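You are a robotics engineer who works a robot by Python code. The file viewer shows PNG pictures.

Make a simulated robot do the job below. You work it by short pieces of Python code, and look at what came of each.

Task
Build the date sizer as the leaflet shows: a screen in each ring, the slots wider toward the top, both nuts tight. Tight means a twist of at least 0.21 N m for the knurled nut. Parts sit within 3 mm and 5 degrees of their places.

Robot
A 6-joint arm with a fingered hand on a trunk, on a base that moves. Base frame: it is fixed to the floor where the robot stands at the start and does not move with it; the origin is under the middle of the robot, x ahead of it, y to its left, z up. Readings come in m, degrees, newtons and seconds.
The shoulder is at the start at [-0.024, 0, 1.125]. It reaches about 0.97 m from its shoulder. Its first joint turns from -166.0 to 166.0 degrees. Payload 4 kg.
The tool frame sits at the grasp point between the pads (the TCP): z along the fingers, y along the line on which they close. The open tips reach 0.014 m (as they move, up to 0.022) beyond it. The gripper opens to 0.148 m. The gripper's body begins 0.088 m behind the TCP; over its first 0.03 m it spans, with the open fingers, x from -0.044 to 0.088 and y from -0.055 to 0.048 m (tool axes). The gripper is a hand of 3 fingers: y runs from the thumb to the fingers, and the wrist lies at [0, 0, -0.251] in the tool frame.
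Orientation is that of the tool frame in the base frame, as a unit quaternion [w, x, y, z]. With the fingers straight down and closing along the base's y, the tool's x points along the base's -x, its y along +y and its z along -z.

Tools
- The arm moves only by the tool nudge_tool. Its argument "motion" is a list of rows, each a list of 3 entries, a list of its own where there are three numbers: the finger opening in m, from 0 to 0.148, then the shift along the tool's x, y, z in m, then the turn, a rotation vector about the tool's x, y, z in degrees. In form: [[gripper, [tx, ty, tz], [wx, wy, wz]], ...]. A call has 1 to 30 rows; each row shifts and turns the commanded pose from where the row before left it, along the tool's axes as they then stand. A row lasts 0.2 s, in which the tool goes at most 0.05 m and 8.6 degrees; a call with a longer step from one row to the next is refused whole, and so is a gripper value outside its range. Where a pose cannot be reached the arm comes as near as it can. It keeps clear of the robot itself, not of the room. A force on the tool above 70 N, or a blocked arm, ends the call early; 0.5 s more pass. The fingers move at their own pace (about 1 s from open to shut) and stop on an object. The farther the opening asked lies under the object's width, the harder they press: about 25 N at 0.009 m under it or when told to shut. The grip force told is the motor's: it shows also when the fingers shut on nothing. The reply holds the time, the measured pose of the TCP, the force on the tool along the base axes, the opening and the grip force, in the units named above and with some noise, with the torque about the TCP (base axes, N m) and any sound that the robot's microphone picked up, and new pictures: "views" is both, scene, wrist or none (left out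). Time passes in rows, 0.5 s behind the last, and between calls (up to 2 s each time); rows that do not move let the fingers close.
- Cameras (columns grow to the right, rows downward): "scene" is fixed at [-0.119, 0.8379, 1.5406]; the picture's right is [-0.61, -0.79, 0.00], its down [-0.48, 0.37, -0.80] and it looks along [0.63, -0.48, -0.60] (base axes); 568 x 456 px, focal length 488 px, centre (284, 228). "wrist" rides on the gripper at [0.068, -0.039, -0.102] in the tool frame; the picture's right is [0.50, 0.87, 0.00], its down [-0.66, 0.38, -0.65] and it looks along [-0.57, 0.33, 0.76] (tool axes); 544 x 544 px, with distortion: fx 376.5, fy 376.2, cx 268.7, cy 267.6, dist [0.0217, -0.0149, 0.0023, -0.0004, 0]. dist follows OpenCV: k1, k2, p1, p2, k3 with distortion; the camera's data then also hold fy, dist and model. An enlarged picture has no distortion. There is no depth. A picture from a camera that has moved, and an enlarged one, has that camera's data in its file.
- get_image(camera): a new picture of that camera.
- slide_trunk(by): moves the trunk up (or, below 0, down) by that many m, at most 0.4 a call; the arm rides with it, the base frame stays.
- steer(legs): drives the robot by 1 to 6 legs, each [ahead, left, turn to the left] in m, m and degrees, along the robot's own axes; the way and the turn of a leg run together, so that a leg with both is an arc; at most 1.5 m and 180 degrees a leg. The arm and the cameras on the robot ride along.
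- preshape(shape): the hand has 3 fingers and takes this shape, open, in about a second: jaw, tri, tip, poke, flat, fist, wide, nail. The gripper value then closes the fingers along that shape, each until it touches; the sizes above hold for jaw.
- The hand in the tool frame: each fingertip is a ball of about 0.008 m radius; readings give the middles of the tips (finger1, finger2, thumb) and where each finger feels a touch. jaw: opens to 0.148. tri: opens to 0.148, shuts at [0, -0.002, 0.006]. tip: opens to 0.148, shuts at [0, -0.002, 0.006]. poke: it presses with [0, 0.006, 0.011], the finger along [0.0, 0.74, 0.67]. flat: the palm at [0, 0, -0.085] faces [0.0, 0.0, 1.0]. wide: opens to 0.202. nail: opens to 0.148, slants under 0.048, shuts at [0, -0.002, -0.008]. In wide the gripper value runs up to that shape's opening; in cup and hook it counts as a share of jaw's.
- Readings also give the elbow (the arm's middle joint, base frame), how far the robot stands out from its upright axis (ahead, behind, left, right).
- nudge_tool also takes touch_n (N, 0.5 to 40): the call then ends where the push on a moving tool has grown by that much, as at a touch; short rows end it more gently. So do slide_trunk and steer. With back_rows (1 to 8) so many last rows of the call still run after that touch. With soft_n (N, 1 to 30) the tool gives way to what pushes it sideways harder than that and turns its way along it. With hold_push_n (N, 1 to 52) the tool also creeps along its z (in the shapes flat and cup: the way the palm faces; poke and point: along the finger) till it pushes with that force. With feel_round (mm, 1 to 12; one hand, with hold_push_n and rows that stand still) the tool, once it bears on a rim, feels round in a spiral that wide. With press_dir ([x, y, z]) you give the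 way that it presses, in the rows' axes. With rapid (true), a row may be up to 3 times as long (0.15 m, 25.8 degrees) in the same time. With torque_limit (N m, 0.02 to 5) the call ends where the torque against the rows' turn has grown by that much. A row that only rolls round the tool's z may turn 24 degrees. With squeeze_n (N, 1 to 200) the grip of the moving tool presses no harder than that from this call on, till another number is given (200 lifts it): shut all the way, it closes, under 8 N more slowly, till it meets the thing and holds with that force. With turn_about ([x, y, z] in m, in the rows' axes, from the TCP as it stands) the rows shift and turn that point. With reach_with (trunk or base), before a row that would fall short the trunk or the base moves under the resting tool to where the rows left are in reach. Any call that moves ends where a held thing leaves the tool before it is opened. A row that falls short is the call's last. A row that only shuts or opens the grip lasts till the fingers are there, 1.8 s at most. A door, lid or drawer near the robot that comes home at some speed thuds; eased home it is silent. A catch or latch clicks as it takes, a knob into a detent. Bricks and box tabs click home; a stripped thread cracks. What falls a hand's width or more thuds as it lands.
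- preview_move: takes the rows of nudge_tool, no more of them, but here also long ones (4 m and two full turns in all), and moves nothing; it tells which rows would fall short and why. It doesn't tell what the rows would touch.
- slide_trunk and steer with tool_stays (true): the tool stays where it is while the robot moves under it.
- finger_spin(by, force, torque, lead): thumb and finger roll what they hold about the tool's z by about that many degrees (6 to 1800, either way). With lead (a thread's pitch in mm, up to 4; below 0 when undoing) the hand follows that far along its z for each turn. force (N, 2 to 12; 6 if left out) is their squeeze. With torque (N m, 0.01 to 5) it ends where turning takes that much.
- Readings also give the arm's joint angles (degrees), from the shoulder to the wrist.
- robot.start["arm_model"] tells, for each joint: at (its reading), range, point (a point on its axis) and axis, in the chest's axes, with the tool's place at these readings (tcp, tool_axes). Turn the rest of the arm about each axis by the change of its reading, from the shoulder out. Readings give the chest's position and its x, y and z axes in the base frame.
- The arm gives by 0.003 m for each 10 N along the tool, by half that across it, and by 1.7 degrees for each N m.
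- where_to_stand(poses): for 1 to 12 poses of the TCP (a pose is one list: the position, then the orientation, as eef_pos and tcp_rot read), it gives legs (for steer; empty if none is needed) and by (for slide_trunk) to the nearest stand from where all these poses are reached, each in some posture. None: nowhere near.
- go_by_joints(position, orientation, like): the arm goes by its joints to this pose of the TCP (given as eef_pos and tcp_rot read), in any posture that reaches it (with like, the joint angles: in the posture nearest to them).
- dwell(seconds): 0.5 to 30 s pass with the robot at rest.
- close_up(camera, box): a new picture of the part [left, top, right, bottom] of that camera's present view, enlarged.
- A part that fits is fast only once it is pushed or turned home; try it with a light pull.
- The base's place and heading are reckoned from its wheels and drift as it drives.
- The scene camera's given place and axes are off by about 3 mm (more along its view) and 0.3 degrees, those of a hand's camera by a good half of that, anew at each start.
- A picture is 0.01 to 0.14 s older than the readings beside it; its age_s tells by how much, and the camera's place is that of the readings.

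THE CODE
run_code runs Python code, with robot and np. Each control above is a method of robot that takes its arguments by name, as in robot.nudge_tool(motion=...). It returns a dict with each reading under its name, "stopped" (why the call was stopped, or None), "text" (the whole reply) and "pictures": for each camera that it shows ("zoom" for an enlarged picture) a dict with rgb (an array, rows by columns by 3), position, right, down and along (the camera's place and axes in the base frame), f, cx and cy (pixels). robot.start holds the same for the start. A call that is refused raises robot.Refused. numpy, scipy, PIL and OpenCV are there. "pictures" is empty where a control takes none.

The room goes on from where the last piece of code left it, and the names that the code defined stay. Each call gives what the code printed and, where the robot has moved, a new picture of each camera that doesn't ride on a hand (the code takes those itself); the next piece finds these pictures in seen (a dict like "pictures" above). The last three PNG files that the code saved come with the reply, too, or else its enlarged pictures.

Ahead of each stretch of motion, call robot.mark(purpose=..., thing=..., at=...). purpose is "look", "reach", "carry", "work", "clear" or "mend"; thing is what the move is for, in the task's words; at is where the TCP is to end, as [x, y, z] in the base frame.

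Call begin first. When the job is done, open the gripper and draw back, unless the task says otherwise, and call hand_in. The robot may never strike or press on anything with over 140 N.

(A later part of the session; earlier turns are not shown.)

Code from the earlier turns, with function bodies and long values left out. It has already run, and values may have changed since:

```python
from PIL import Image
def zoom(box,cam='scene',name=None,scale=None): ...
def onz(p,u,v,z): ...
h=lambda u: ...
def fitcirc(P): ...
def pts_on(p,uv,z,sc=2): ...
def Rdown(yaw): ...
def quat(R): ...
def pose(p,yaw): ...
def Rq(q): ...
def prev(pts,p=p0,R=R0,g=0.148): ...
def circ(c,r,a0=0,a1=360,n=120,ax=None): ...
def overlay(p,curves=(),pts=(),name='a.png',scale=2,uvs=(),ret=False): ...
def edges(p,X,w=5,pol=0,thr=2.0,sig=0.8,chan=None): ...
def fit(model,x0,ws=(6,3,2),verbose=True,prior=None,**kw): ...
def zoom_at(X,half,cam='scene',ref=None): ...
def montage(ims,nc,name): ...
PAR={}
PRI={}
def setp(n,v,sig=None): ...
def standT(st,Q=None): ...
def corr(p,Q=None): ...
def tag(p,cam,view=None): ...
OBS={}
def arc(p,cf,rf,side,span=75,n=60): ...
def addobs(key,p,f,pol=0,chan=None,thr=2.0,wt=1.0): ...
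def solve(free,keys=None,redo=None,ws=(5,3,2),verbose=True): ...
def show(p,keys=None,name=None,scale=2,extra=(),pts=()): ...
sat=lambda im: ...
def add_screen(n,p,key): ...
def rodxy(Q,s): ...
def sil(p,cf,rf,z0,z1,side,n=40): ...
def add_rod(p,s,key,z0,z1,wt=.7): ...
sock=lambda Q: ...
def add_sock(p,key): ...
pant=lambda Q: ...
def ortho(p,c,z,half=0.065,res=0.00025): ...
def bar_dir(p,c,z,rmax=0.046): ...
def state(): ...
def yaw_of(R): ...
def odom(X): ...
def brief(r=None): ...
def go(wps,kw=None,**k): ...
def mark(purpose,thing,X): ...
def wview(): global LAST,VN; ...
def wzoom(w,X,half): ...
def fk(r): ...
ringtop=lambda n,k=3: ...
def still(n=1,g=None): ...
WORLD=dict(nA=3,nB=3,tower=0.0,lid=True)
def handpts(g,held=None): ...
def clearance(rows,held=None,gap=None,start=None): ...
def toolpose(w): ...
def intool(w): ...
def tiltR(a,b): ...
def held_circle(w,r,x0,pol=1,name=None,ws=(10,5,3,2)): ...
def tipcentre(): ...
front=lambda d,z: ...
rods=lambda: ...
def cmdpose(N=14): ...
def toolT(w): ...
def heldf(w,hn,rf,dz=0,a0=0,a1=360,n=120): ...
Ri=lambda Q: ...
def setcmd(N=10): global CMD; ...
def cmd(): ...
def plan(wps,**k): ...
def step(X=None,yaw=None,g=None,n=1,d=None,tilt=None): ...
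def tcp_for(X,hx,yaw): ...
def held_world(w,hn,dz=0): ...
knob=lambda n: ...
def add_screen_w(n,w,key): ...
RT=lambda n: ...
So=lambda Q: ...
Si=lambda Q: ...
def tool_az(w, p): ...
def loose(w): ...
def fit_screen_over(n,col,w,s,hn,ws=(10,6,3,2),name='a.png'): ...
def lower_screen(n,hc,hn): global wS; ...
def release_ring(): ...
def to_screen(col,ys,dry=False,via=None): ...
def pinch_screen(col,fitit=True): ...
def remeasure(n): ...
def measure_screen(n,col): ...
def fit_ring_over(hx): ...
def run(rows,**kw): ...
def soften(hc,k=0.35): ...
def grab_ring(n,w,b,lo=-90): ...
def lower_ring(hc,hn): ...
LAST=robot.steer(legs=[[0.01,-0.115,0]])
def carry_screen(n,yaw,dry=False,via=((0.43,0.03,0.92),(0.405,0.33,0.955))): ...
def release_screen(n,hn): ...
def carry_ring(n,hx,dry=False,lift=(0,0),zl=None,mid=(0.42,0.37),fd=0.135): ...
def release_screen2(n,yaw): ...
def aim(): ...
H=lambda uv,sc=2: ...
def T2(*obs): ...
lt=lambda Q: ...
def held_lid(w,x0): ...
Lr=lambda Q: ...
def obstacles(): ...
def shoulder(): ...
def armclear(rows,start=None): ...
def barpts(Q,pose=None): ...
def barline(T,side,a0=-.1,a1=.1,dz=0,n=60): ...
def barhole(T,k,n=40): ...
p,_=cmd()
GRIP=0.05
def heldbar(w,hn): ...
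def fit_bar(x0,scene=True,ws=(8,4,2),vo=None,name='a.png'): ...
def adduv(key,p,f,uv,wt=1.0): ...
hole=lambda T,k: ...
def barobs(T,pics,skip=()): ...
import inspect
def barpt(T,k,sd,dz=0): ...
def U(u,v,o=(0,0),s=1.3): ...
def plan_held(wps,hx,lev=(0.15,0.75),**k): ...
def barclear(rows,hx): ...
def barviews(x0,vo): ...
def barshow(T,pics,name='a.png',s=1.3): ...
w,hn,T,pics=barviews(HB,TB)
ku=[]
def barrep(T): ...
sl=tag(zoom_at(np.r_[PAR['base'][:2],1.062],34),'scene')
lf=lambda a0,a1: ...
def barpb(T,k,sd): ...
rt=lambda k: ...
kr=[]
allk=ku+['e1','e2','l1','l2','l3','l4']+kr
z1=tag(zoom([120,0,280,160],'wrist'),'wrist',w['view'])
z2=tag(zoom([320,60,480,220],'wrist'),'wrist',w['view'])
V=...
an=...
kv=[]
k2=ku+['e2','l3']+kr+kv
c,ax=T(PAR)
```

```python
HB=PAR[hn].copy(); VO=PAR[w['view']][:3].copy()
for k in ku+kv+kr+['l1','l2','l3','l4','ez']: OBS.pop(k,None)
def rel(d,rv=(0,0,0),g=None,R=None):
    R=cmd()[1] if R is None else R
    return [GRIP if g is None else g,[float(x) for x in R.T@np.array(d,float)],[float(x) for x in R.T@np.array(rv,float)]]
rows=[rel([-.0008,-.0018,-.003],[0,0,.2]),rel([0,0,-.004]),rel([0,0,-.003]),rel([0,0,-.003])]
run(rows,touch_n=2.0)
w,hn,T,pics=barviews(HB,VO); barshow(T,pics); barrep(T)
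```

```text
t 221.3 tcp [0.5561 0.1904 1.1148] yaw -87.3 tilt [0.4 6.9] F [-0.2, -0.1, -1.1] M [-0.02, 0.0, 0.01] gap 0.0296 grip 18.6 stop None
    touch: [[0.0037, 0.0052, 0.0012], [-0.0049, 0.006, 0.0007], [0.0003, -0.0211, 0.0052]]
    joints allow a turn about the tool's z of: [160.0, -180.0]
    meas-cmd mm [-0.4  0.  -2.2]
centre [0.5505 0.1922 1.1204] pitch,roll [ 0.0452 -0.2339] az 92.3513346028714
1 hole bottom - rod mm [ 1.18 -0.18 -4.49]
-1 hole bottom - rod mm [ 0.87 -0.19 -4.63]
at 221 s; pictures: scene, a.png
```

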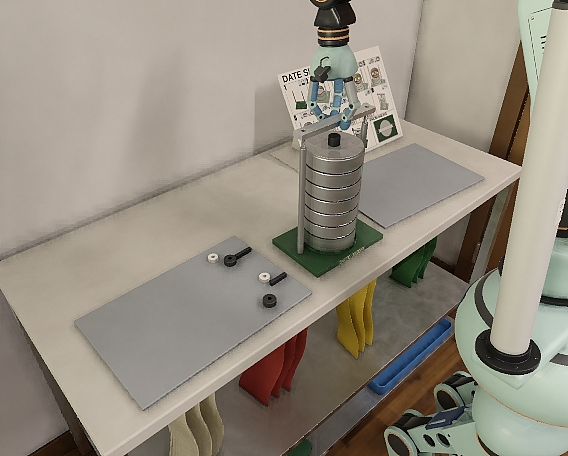

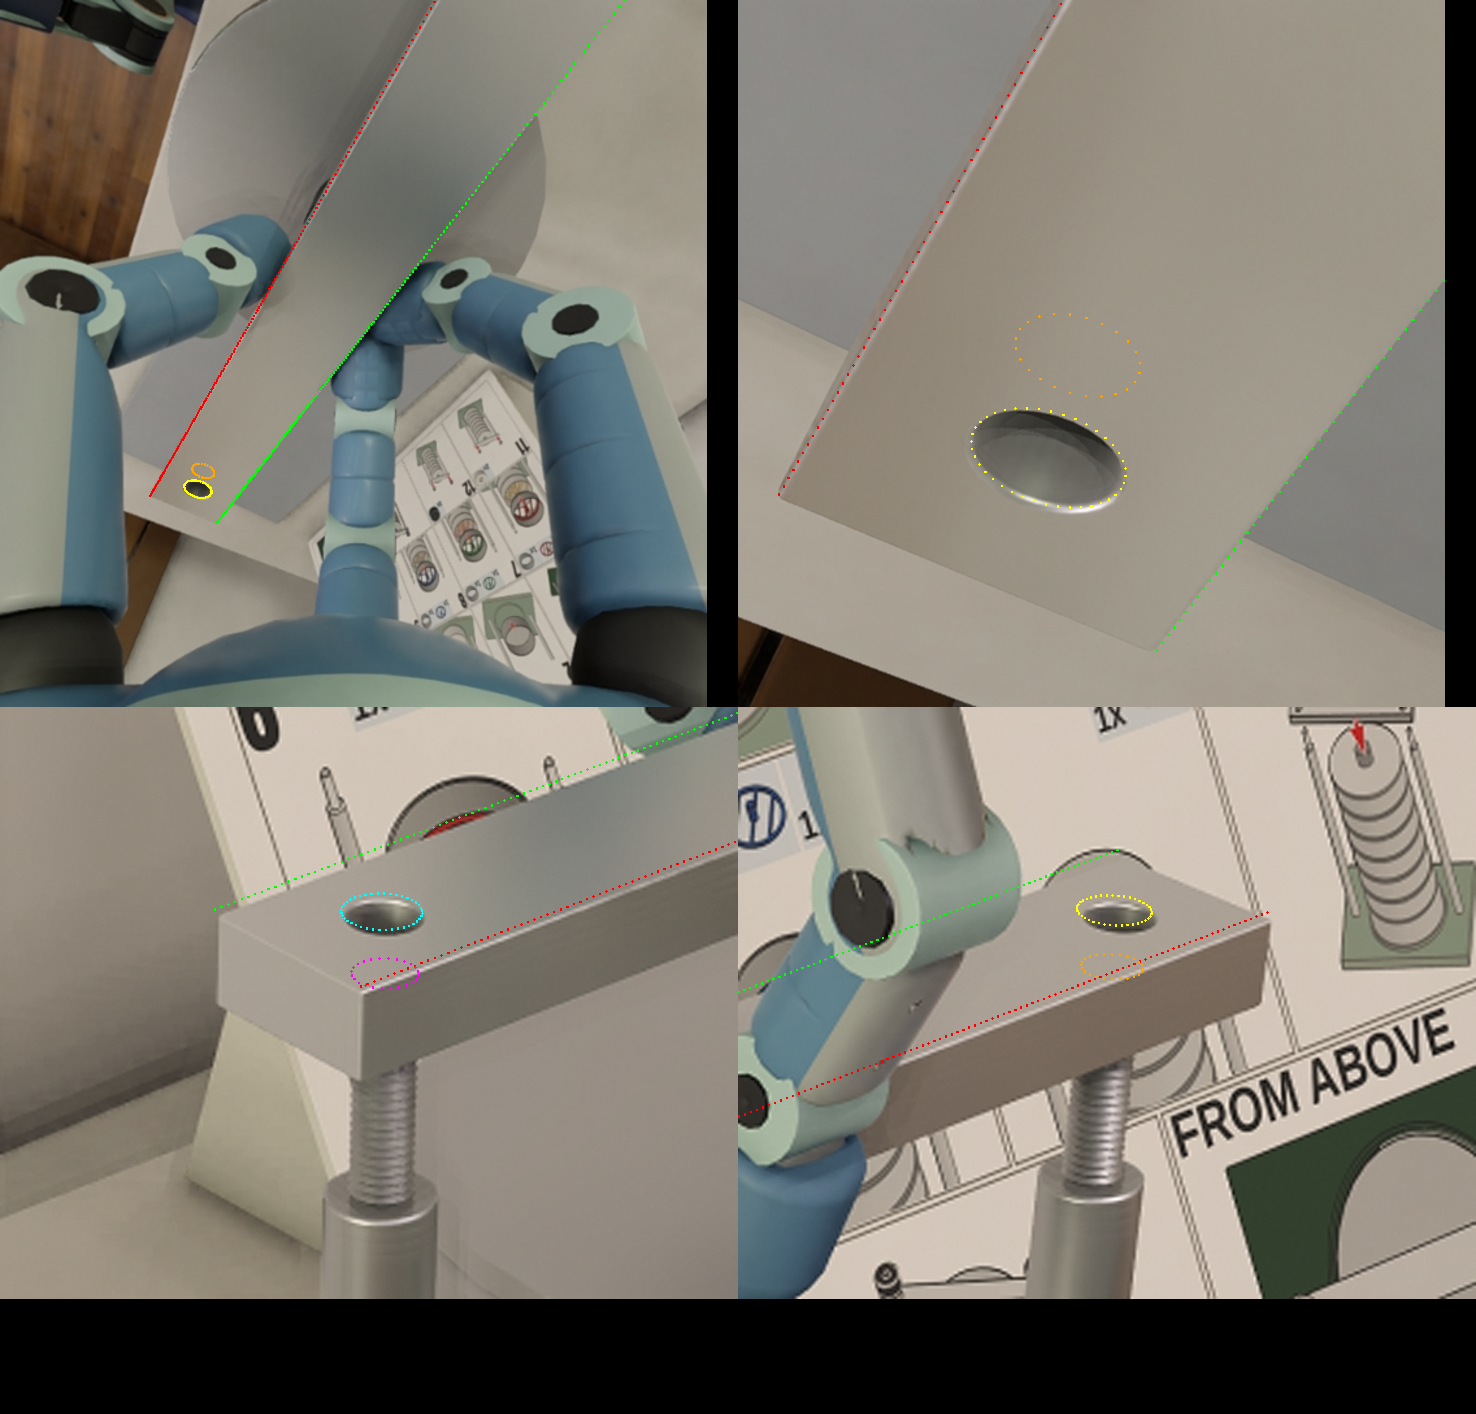

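```python
rows=[rel([-.0002,0,-.005])]+[rel([0,0,-.005])]*3+[rel([0,0,-.003])]+[rel([0,0,-.002])]*3
run(rows,touch_n=4.0); print(LAST['fingertips'])
w,hn,T,pics=barviews(HB,VO); barshow(T,pics); barrep(T)
zoom_at(np.r_[PAR['base'][:2],1.08],30); z=_ if False else zoom_at(np.r_[PAR['base'][:2],1.08],34); Image.fromarray(np.asarray(z['rgb']).astype(np.uint8)).resize((1136,912),Image.LANCZOS).save('b.png')
```

```text
t 223.1 tcp [0.5555 0.1907 1.0951] yaw -87.3 tilt [0.48 6.99] F [0.5, -0.4, -1.2] M [0.01, -0.01, -0.01] gap 0.0295 grip 18.2 stop stopped in row 6: the force on the tool changed by as much as was asked; the commanded pose now lies on the row's line, as far along as the tool got
    touch: [[0.0039, 0.006, 0.0008], [-0.0047, 0.006, 0.0003], [0.0, -0.0212, 0.0053]]
    joints allow a turn about the tool's z of: [160.0, -180.0]
    stopped in row 6: the force on the tool changed by as much as was asked; the commanded pose now lies on the row's line, as far along as the tool got
    meas-cmd mm [-1.1  0.  -0.2]
[[0.006, 0.0099, -0.0002], [-0.0078, 0.0096, 0.0004], [0.0, -0.0262, 0.0061]]
centre [0.5506 0.193  1.0988] pitch,roll [ 0.1147 -0.2471] az 92.38489448963698
1 hole bottom - rod mm [  1.18   0.67 -26.05]
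-1 hole bottom - rod mm [  0.98   0.66 -26.41]
at 223 s; pictures: scene, a.png, b.png
```

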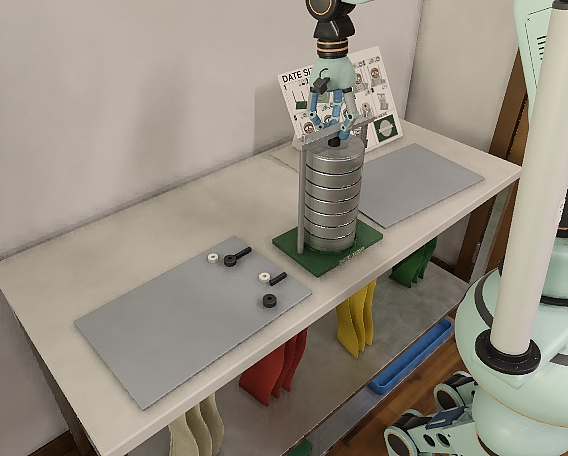

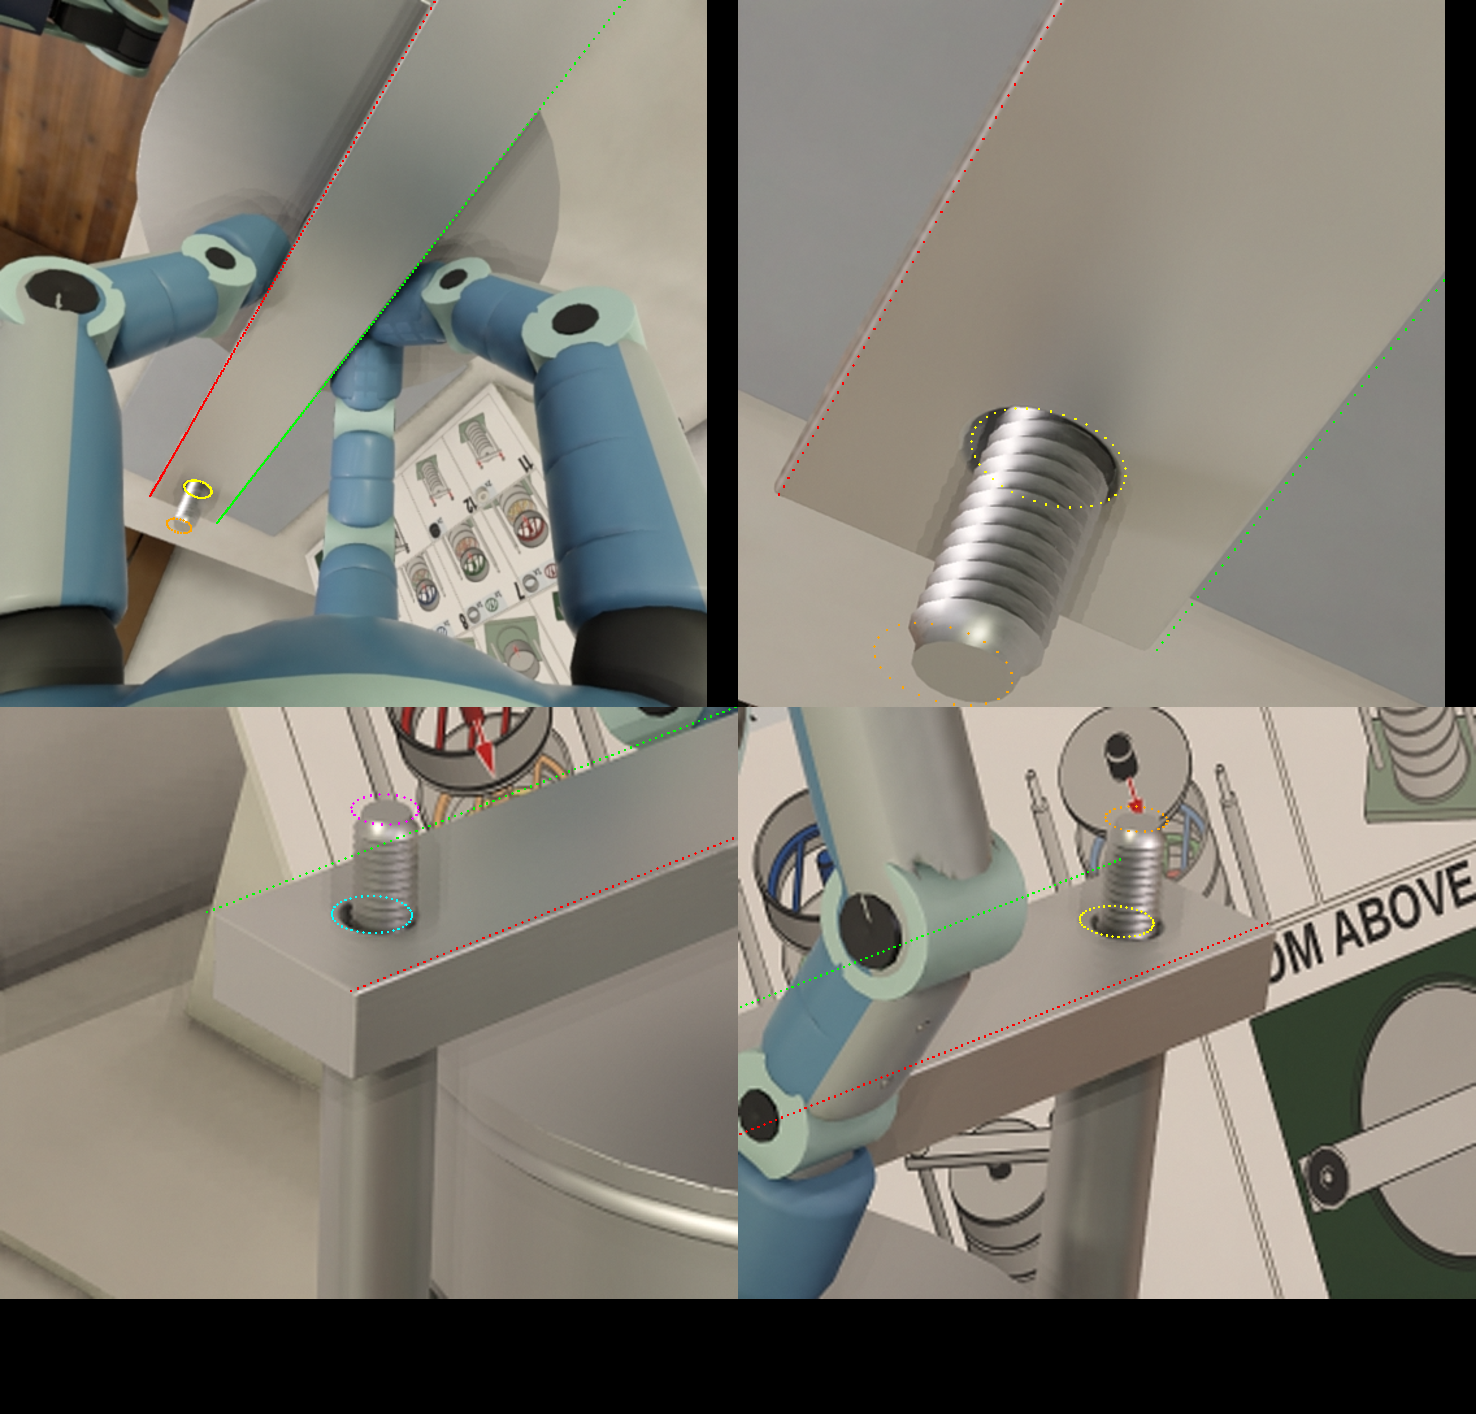

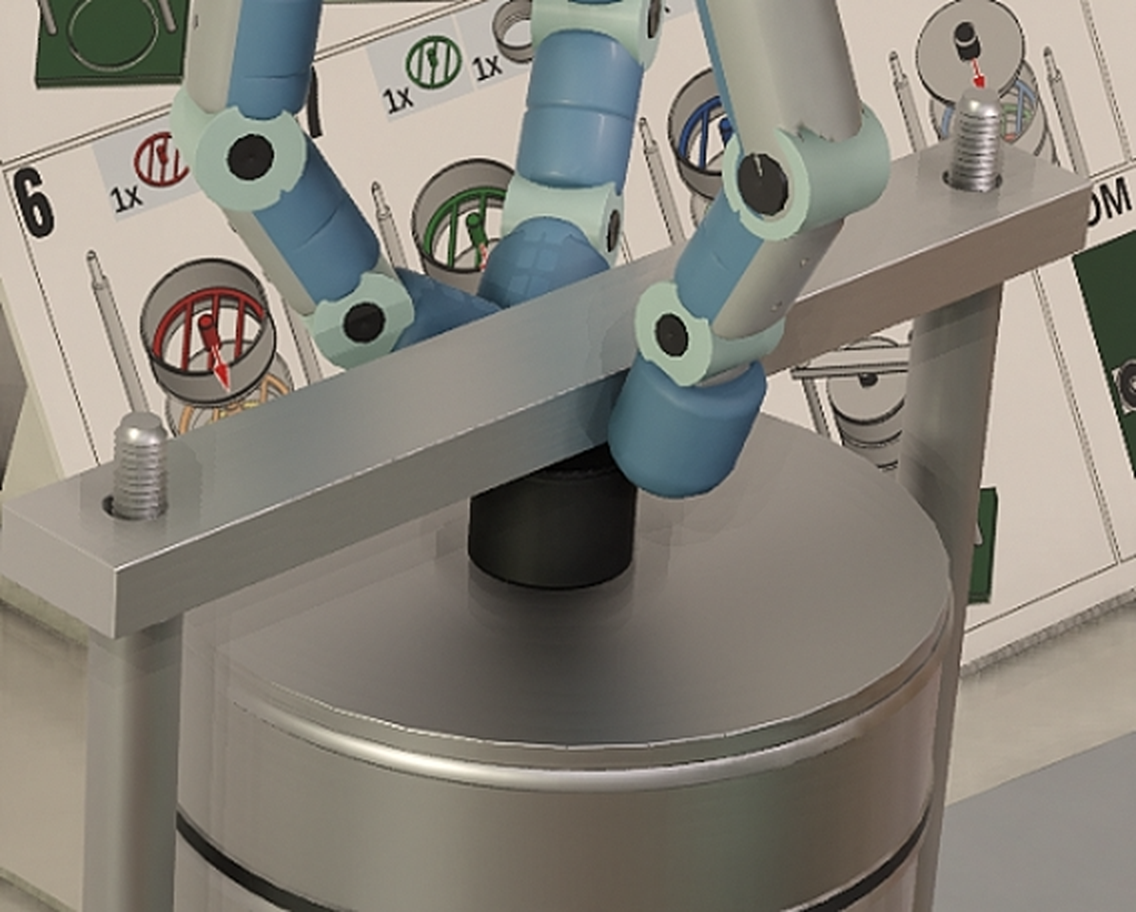

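```python
SP={'s1':np.array([0.5296,0.396,0.8127]),'s2':np.array([0.6552,0.4515,0.8127]),'n1':np.array([0.4612,0.4326,0.8228]),'n2':np.array([0.6171,0.4292,0.8228])}
ZP={k:tag(zoom_at(X+[0,-0.005,-0.004],18),'scene') for k,X in SP.items()}
montage([overlay(corr(ZP[k]),[circ(X,.012 if k[0]=='s' else .0155,n=40),circ(np.r_[X[:2],.8047],.012 if k[0]=='s' else .0155,n=40)],scale=1.6,ret=True) for k,X in SP.items()],2,'a.png')
```

```text
at 223 s; pictures: a.png
```

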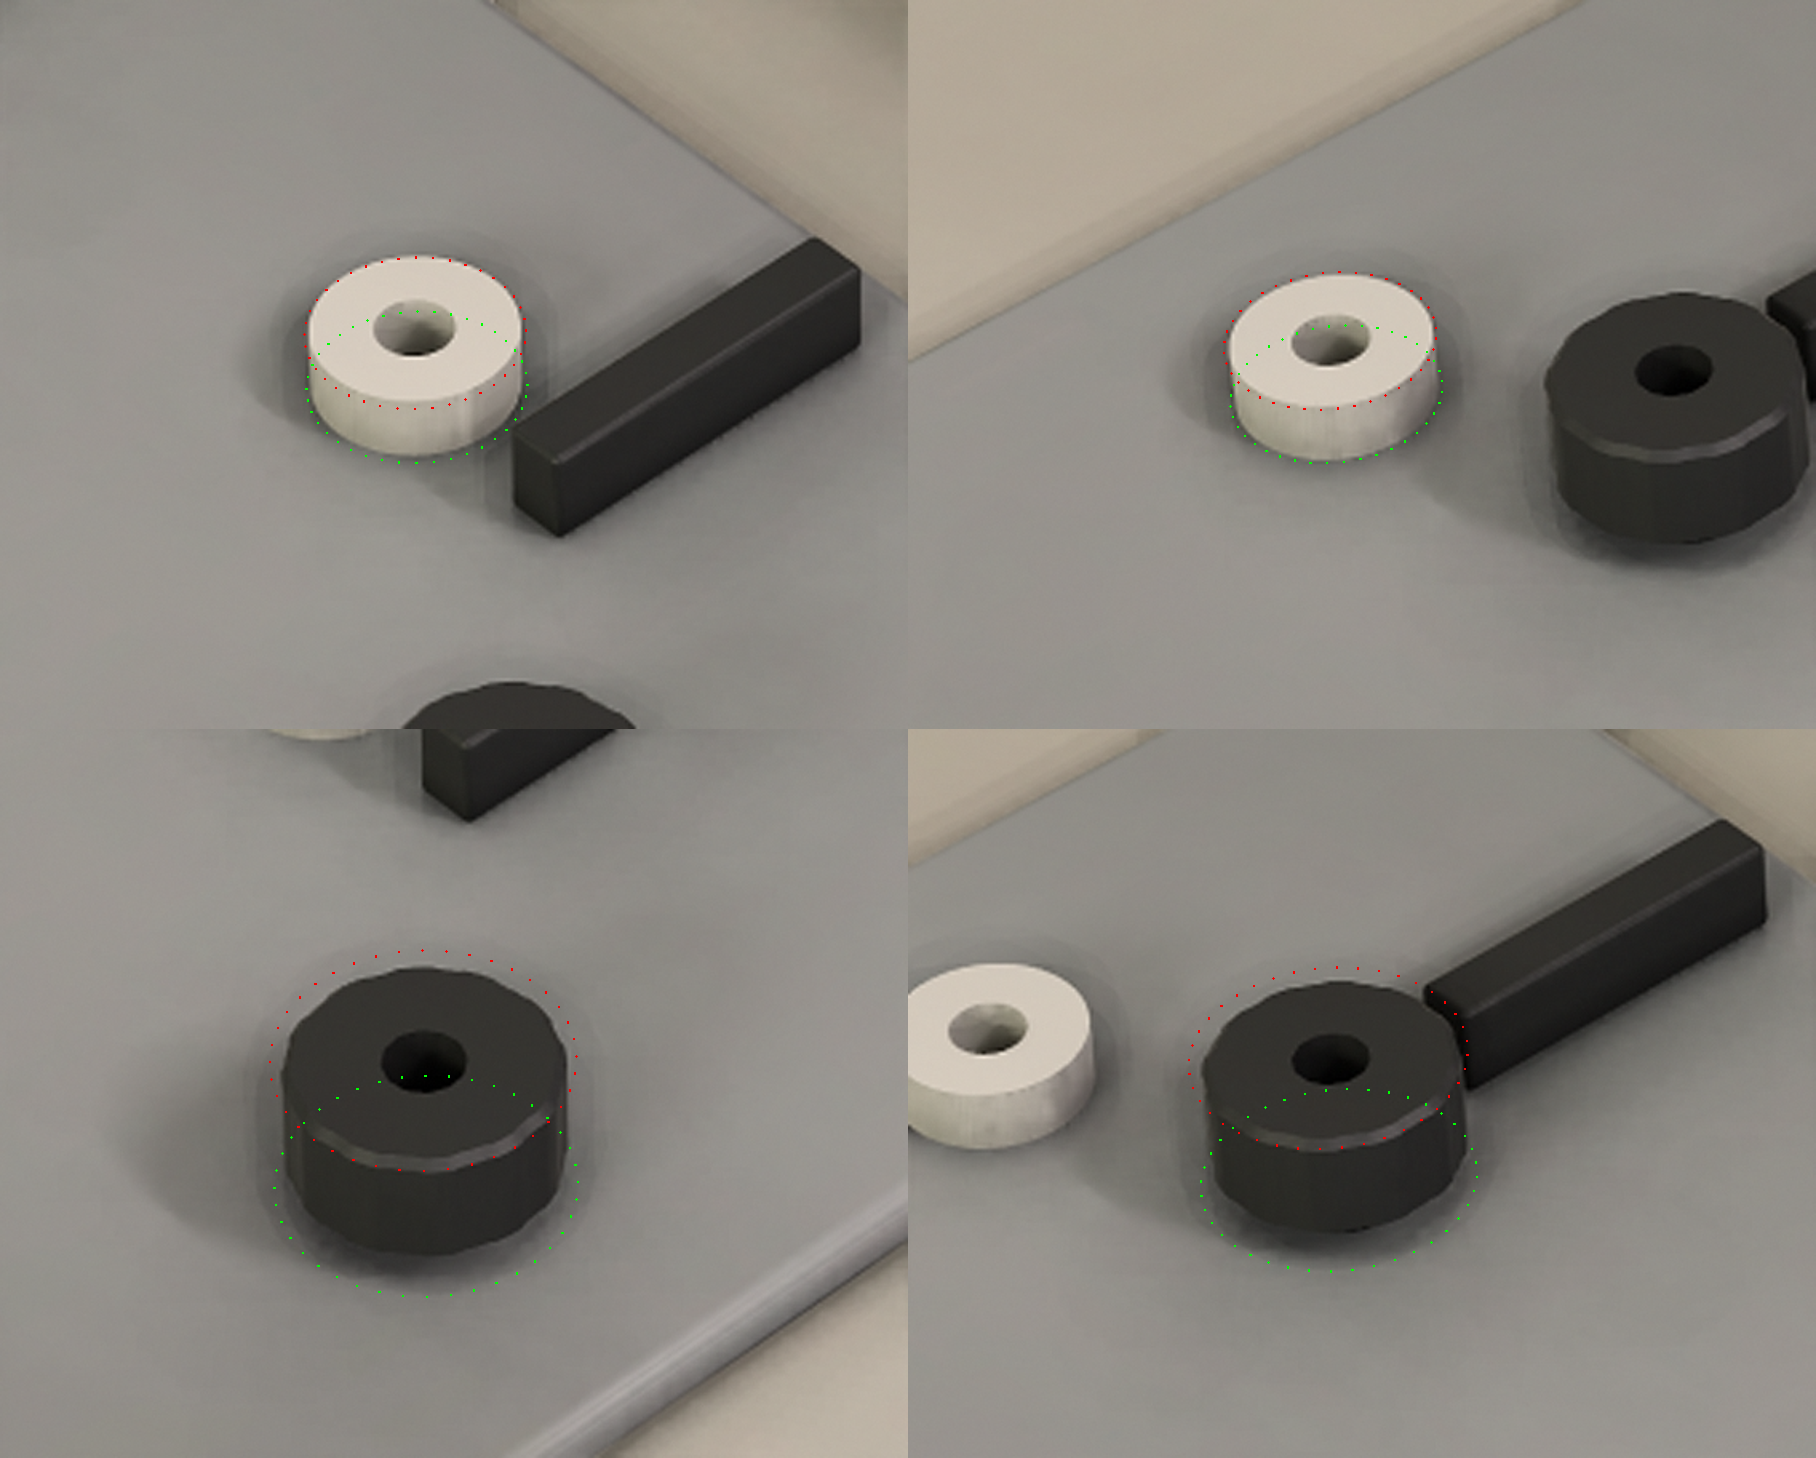

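```python
def OZ(p,uv,z): return onz(corr(p),uv,z) if len(inspect.signature(onz).parameters)==3 else onz(corr(p),*uv,z)
for nm,k,o,pts in[('b1 top','s1',(0,0),[(512,428,.8165),(558,461,.8165),(860,268,.8165),(814,236,.8165)]),('b1 bot','s1',(0,0),[(514,501,.8047),(560,538,.8047),(860,345,.8047)]),
                  ('b2 top','n2',(908,729),[(1424,990,.8165),(1720,818,.8165),(1764,848,.8165)]),('b2 bot','n2',(908,729),[(1767,918,.8047),(1470,1091,.8047)])]:
    print(nm,[np.round(OZ(ZP[k],U(u,v,o,1.6),z),4).tolist() for u,v,z in pts])
for k,o,uv,z in[('s1',(0,0),(415,328),.8128),('s2',(908,0),(1331,340),.8128),('n1',(0,729),(424,1061),.8228),('n2',(908,729),(1331,1059),.8228)]:
    print(k,OZ(ZP[k],U(*uv,o,1.6),z))
# leaflet steps 11, 12 from the hand camera where it stands
zz=zoom([300,290,420,410],'wrist'); z2_=zoom([310,360,370,420],'wrist')
montage([Image.fromarray(np.asarray(q['rgb']).astype(np.uint8)).rotate(150,Image.BICUBIC,expand=True).resize((900,900),Image.LANCZOS) for q in(zz,z2_)],2,'a.png')
```

```text
b1 top [[0.5079, 0.3988, 0.8165], [0.5008, 0.398, 0.8165], [0.5051, 0.354, 0.8165], [0.5123, 0.3549, 0.8165]]
b1 bot [[0.5088, 0.3982, 0.8047], [0.5012, 0.3976, 0.8047], [0.5055, 0.3537, 0.8047]]
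b2 top [[0.6268, 0.4107, 0.8165], [0.6318, 0.3666, 0.8165], [0.6242, 0.3657, 0.8165]]
b2 bot [[0.6255, 0.3649, 0.8047], [0.6208, 0.4092, 0.8047]]
s1 [0.5301 0.3957 0.8128]
s2 [0.6551 0.4515 0.8128]
n1 [0.461  0.4327 0.8228]
n2 [0.6167 0.4291 0.8228]
at 223 s; pictures: a.png
```

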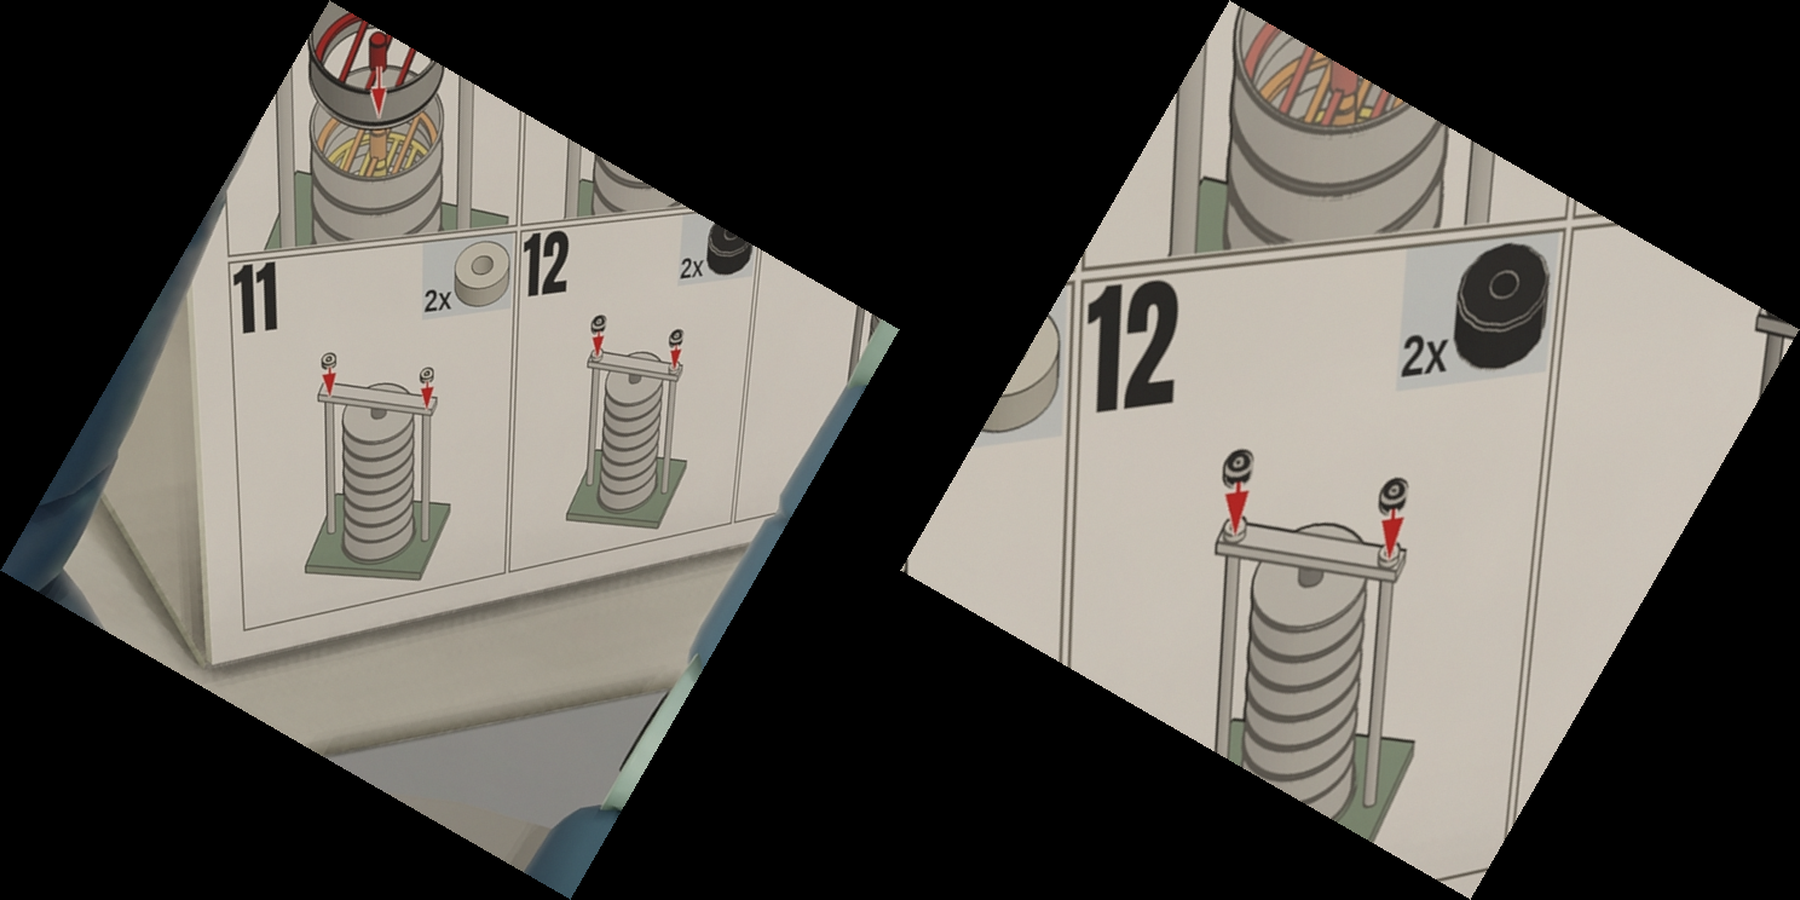

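```python
run([rel([0,0,-.0015]),rel([0,0,-.001])]+still(2))
print(LAST['fingertips'])
```

```text
t 224.0 tcp [0.5565 0.1901 1.0948] yaw -87.2 tilt [0.48 6.82] F [0.0, 0.7, 3.4] M [0.02, -0.01, 0.02] gap 0.0296 grip 18.0 stop None
    mean force: [0.46, -0.22, 3.56]
    touch: [[0.0043, 0.0058, 0.0035], [-0.0047, 0.0066, 0.0005], [-0.0005, -0.021, 0.0051]]
    joints allow a turn about the tool's z of: [160.0, -180.0]
    meas-cmd mm [-0.1 -0.6  2. ]
[[0.006, 0.0097, 0.0], [-0.0078, 0.0096, 0.0004], [0.0, -0.0262, 0.0061]]
at 224 s; pictures: scene
```

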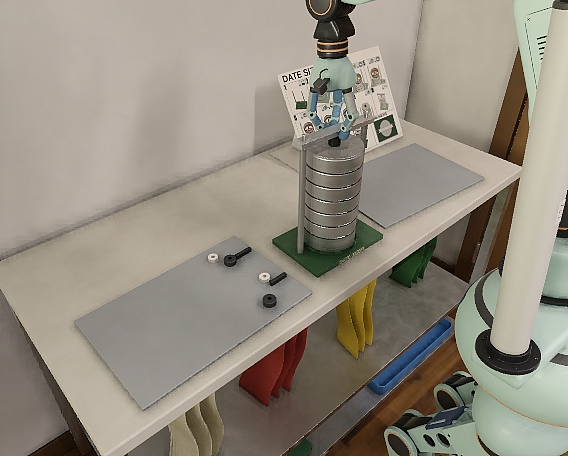

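```python
w,hn,T,pics=barviews(HB,VO); barshow(T,pics); barrep(T)
z=zoom_at(np.r_[PAR['base'][:2],1.083],14); 
overlay(corr(tag(z,'scene')),[circ(np.r_[PAR['lidn'][:2],1.082],.0125,n=60),circ(np.r_[PAR['lidn'][:2],1.062],.0125,n=60)],name='b.png')
```

```text
centre [0.549  0.1934 1.0968] pitch,roll [ 0.2355 -0.2631] az 92.3893642184988
1 hole bottom - rod mm [ -0.4    1.02 -27.79]
-1 hole bottom - rod mm [ -0.58   1.01 -28.53]
at 224 s; pictures: a.png, b.png
```

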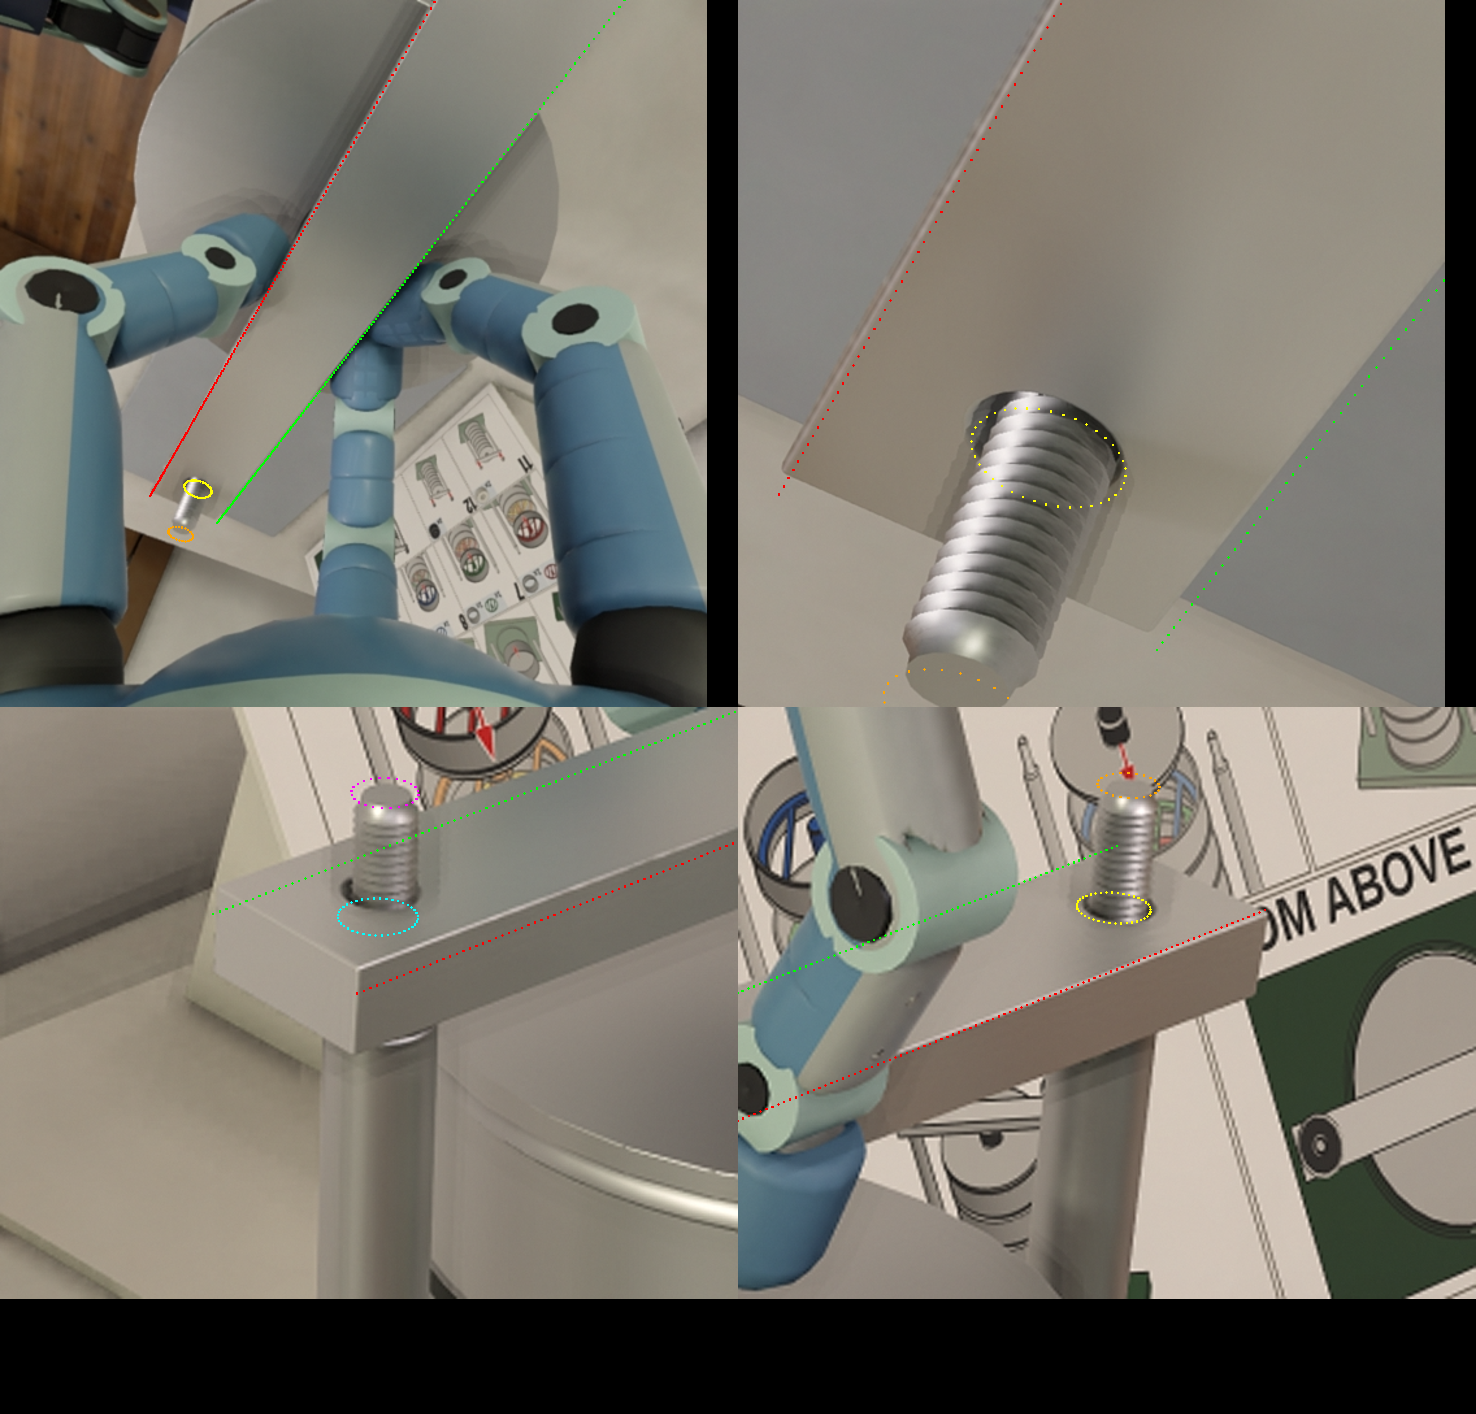

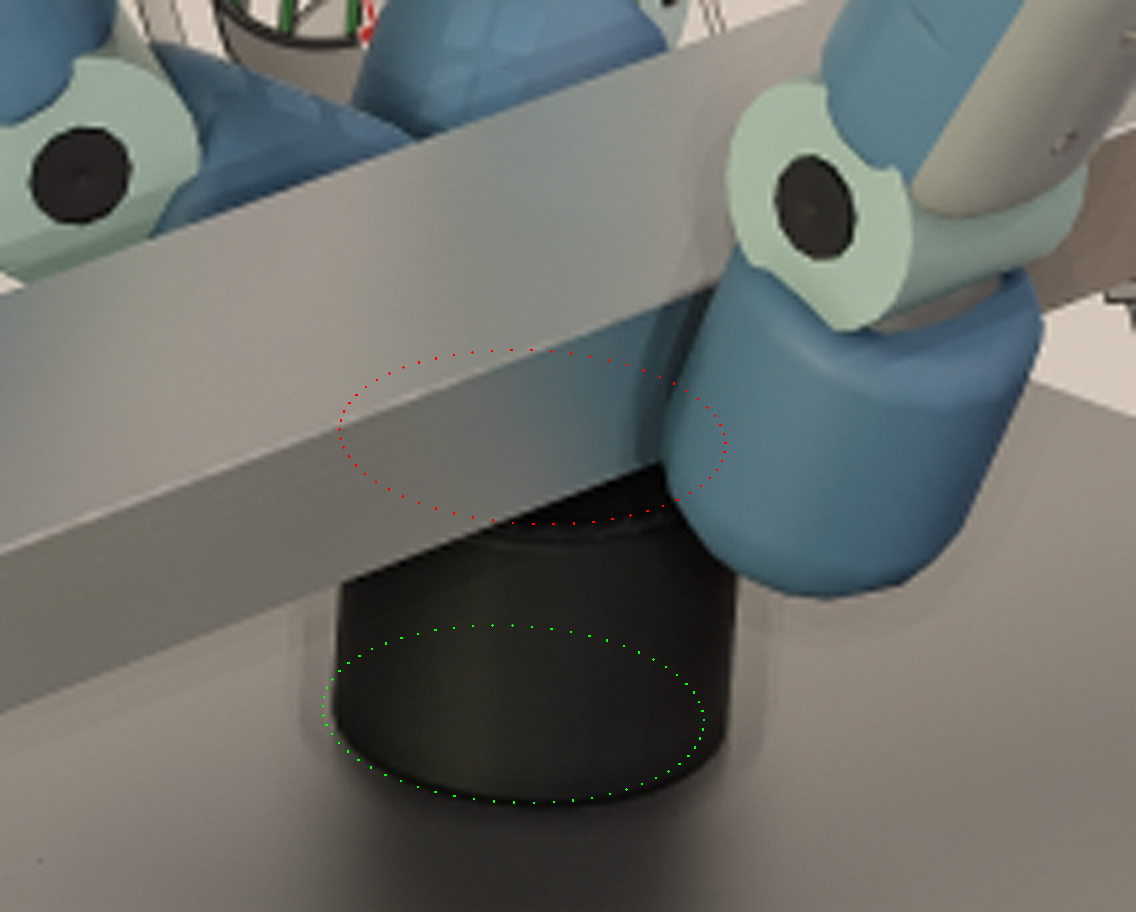

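```python
mark('clear','bar',state()[0]+[0,0,0.002])
run([rel([0,0,.002],g=0.044)]+still(1,0.044))
LAST=robot.preshape(shape='nail'); GRIP=0.148; setcmd(); brief(); print(LAST['fingertips'],LAST['shape'])
WORLD['topbar']=True
w=wview()
z=tag(zoom_at(np.r_[PAR['base'][:2],1.08],36),'scene')
Image.fromarray(np.asarray(z['rgb']).astype(np.uint8)).resize((1136,912),Image.LANCZOS).save('a.png')
Image.fromarray(np.asarray(w['rgb']).astype(np.uint8)).resize((1088,1088),Image.LANCZOS).save('b.png')
```

```text
t 224.9 tcp [0.5564 0.1901 1.0948] yaw -87.1 tilt [0.39 6.9 ] F [-0.5, -0.2, 0.3] M [-0.02, 0.04, 0.0] gap 0.0462 grip 0.0 stop None
    joints allow a turn about the tool's z of: [160.0, -180.0]
    meas-cmd mm [-0.2 -0.6 -0. ]
t 225.8 tcp [0.5565 0.1901 1.0948] yaw -87.1 tilt [0.39 6.9 ] F [-0.8, -1.0, -0.3] M [0.02, 0.01, 0.0] gap 0.1391 grip 0.0 stop None
[[0.0698, 0.0403, 0.0071], [-0.0703, 0.041, 0.0056], [0.001, -0.0808, 0.0056]] nail
at 226 s; pictures: scene, a.png, b.png
```

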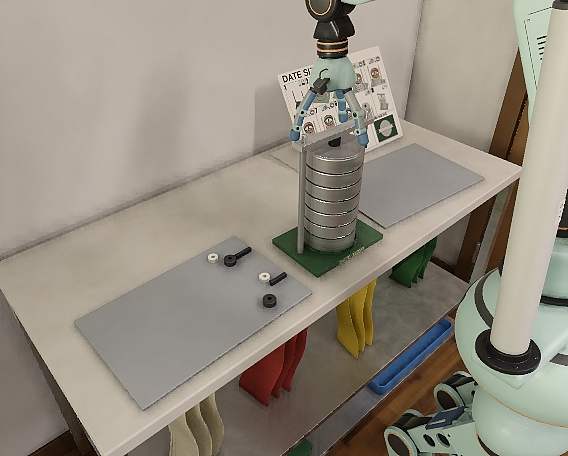

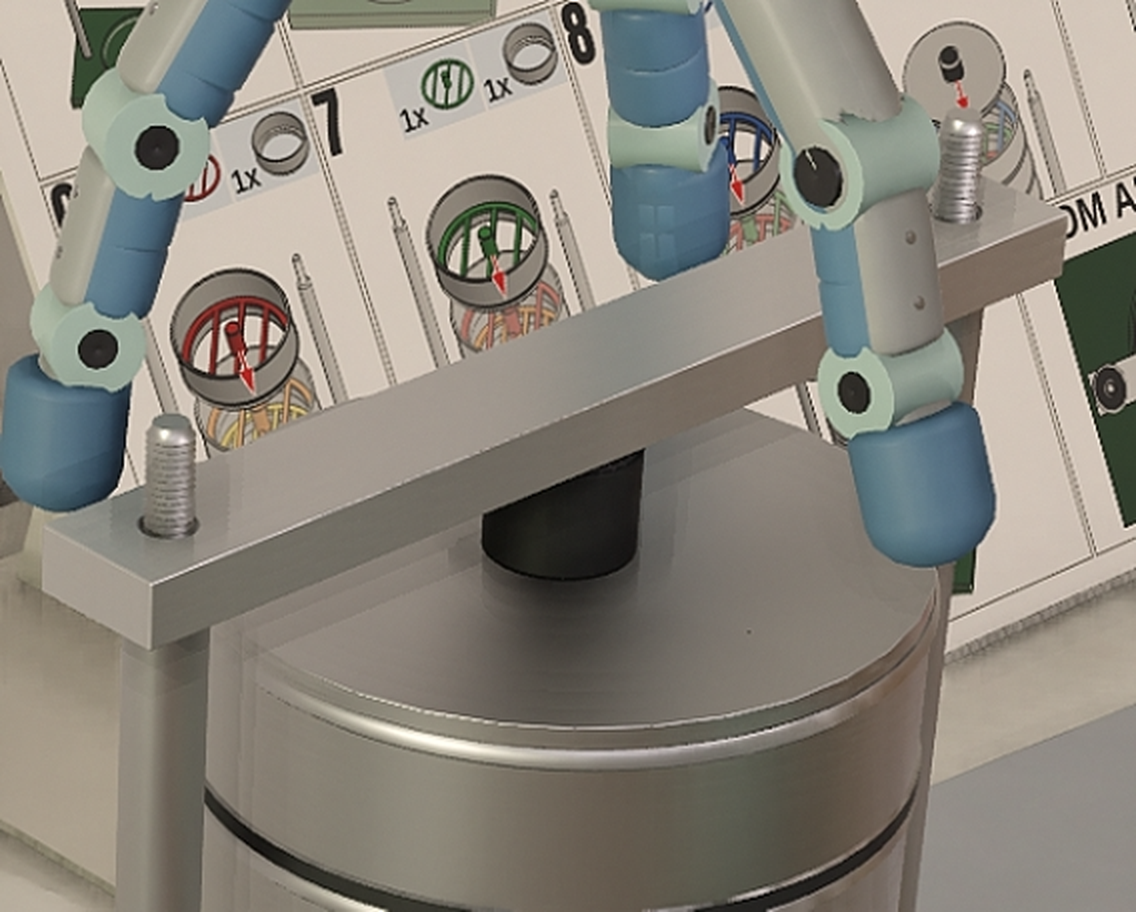

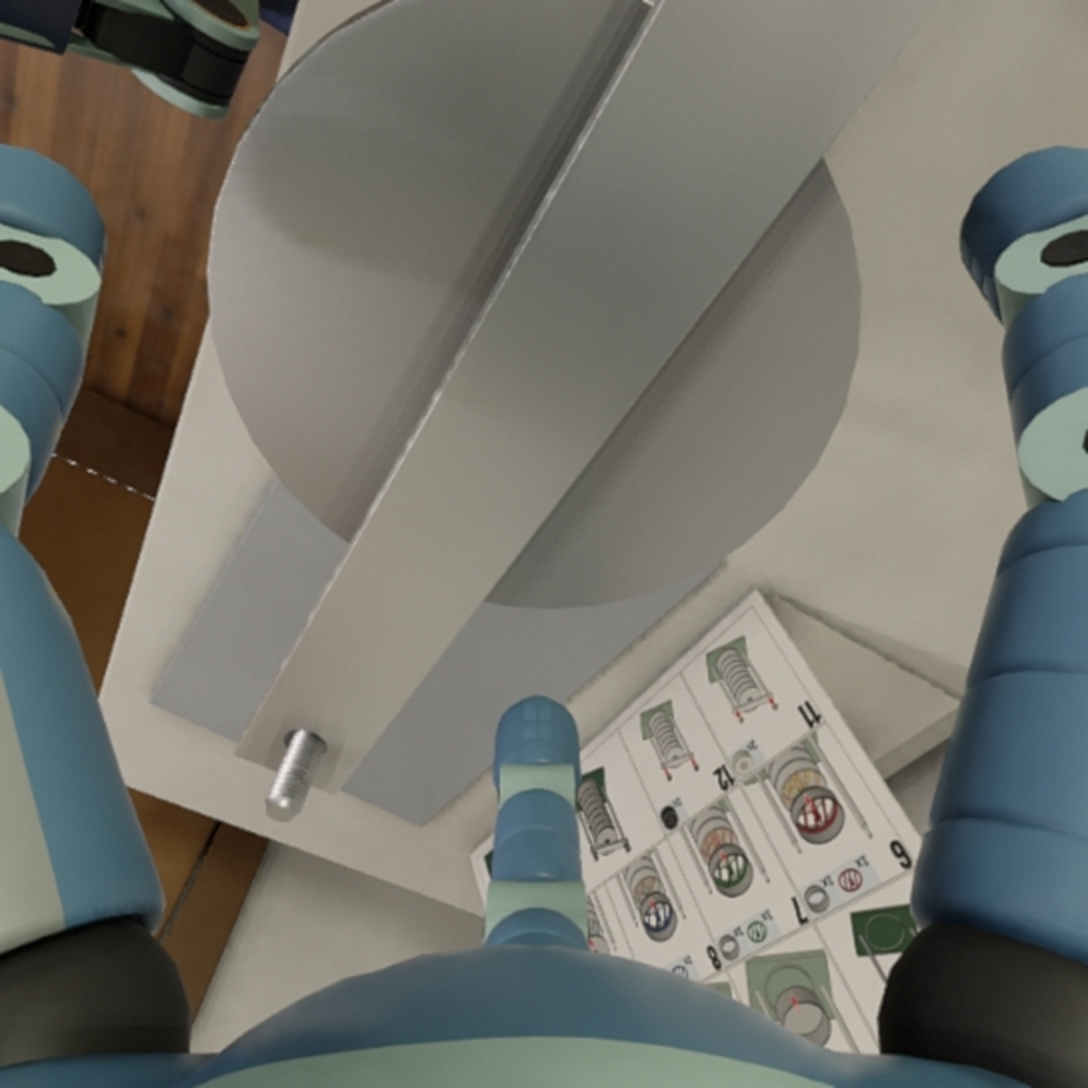

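```python
loose(w)
zr=wzoom(w,np.r_[rodxy(PAR,-1),1.103],48)
sL=tag(zoom_at(np.r_[rodxy(PAR,1),1.098],18),'scene'); sR=tag(zoom_at(np.r_[rodxy(PAR,-1),1.098],18),'scene')
W0=w
cur=[circ(np.r_[rt(k)(PAR),1.113],.003,n=24) for k in(1,-1)]+[circ(np.r_[rt(k)(PAR),1.095],.0048,n=24) for k in(1,-1)]+[lf(0,360)(PAR)]
montage([overlay(corr(p_),cur,scale=1.3,ret=True) for p_ in (w,zr,sL,sR)],2,'a.png')
```

```text
at 226 s; pictures: a.png
```

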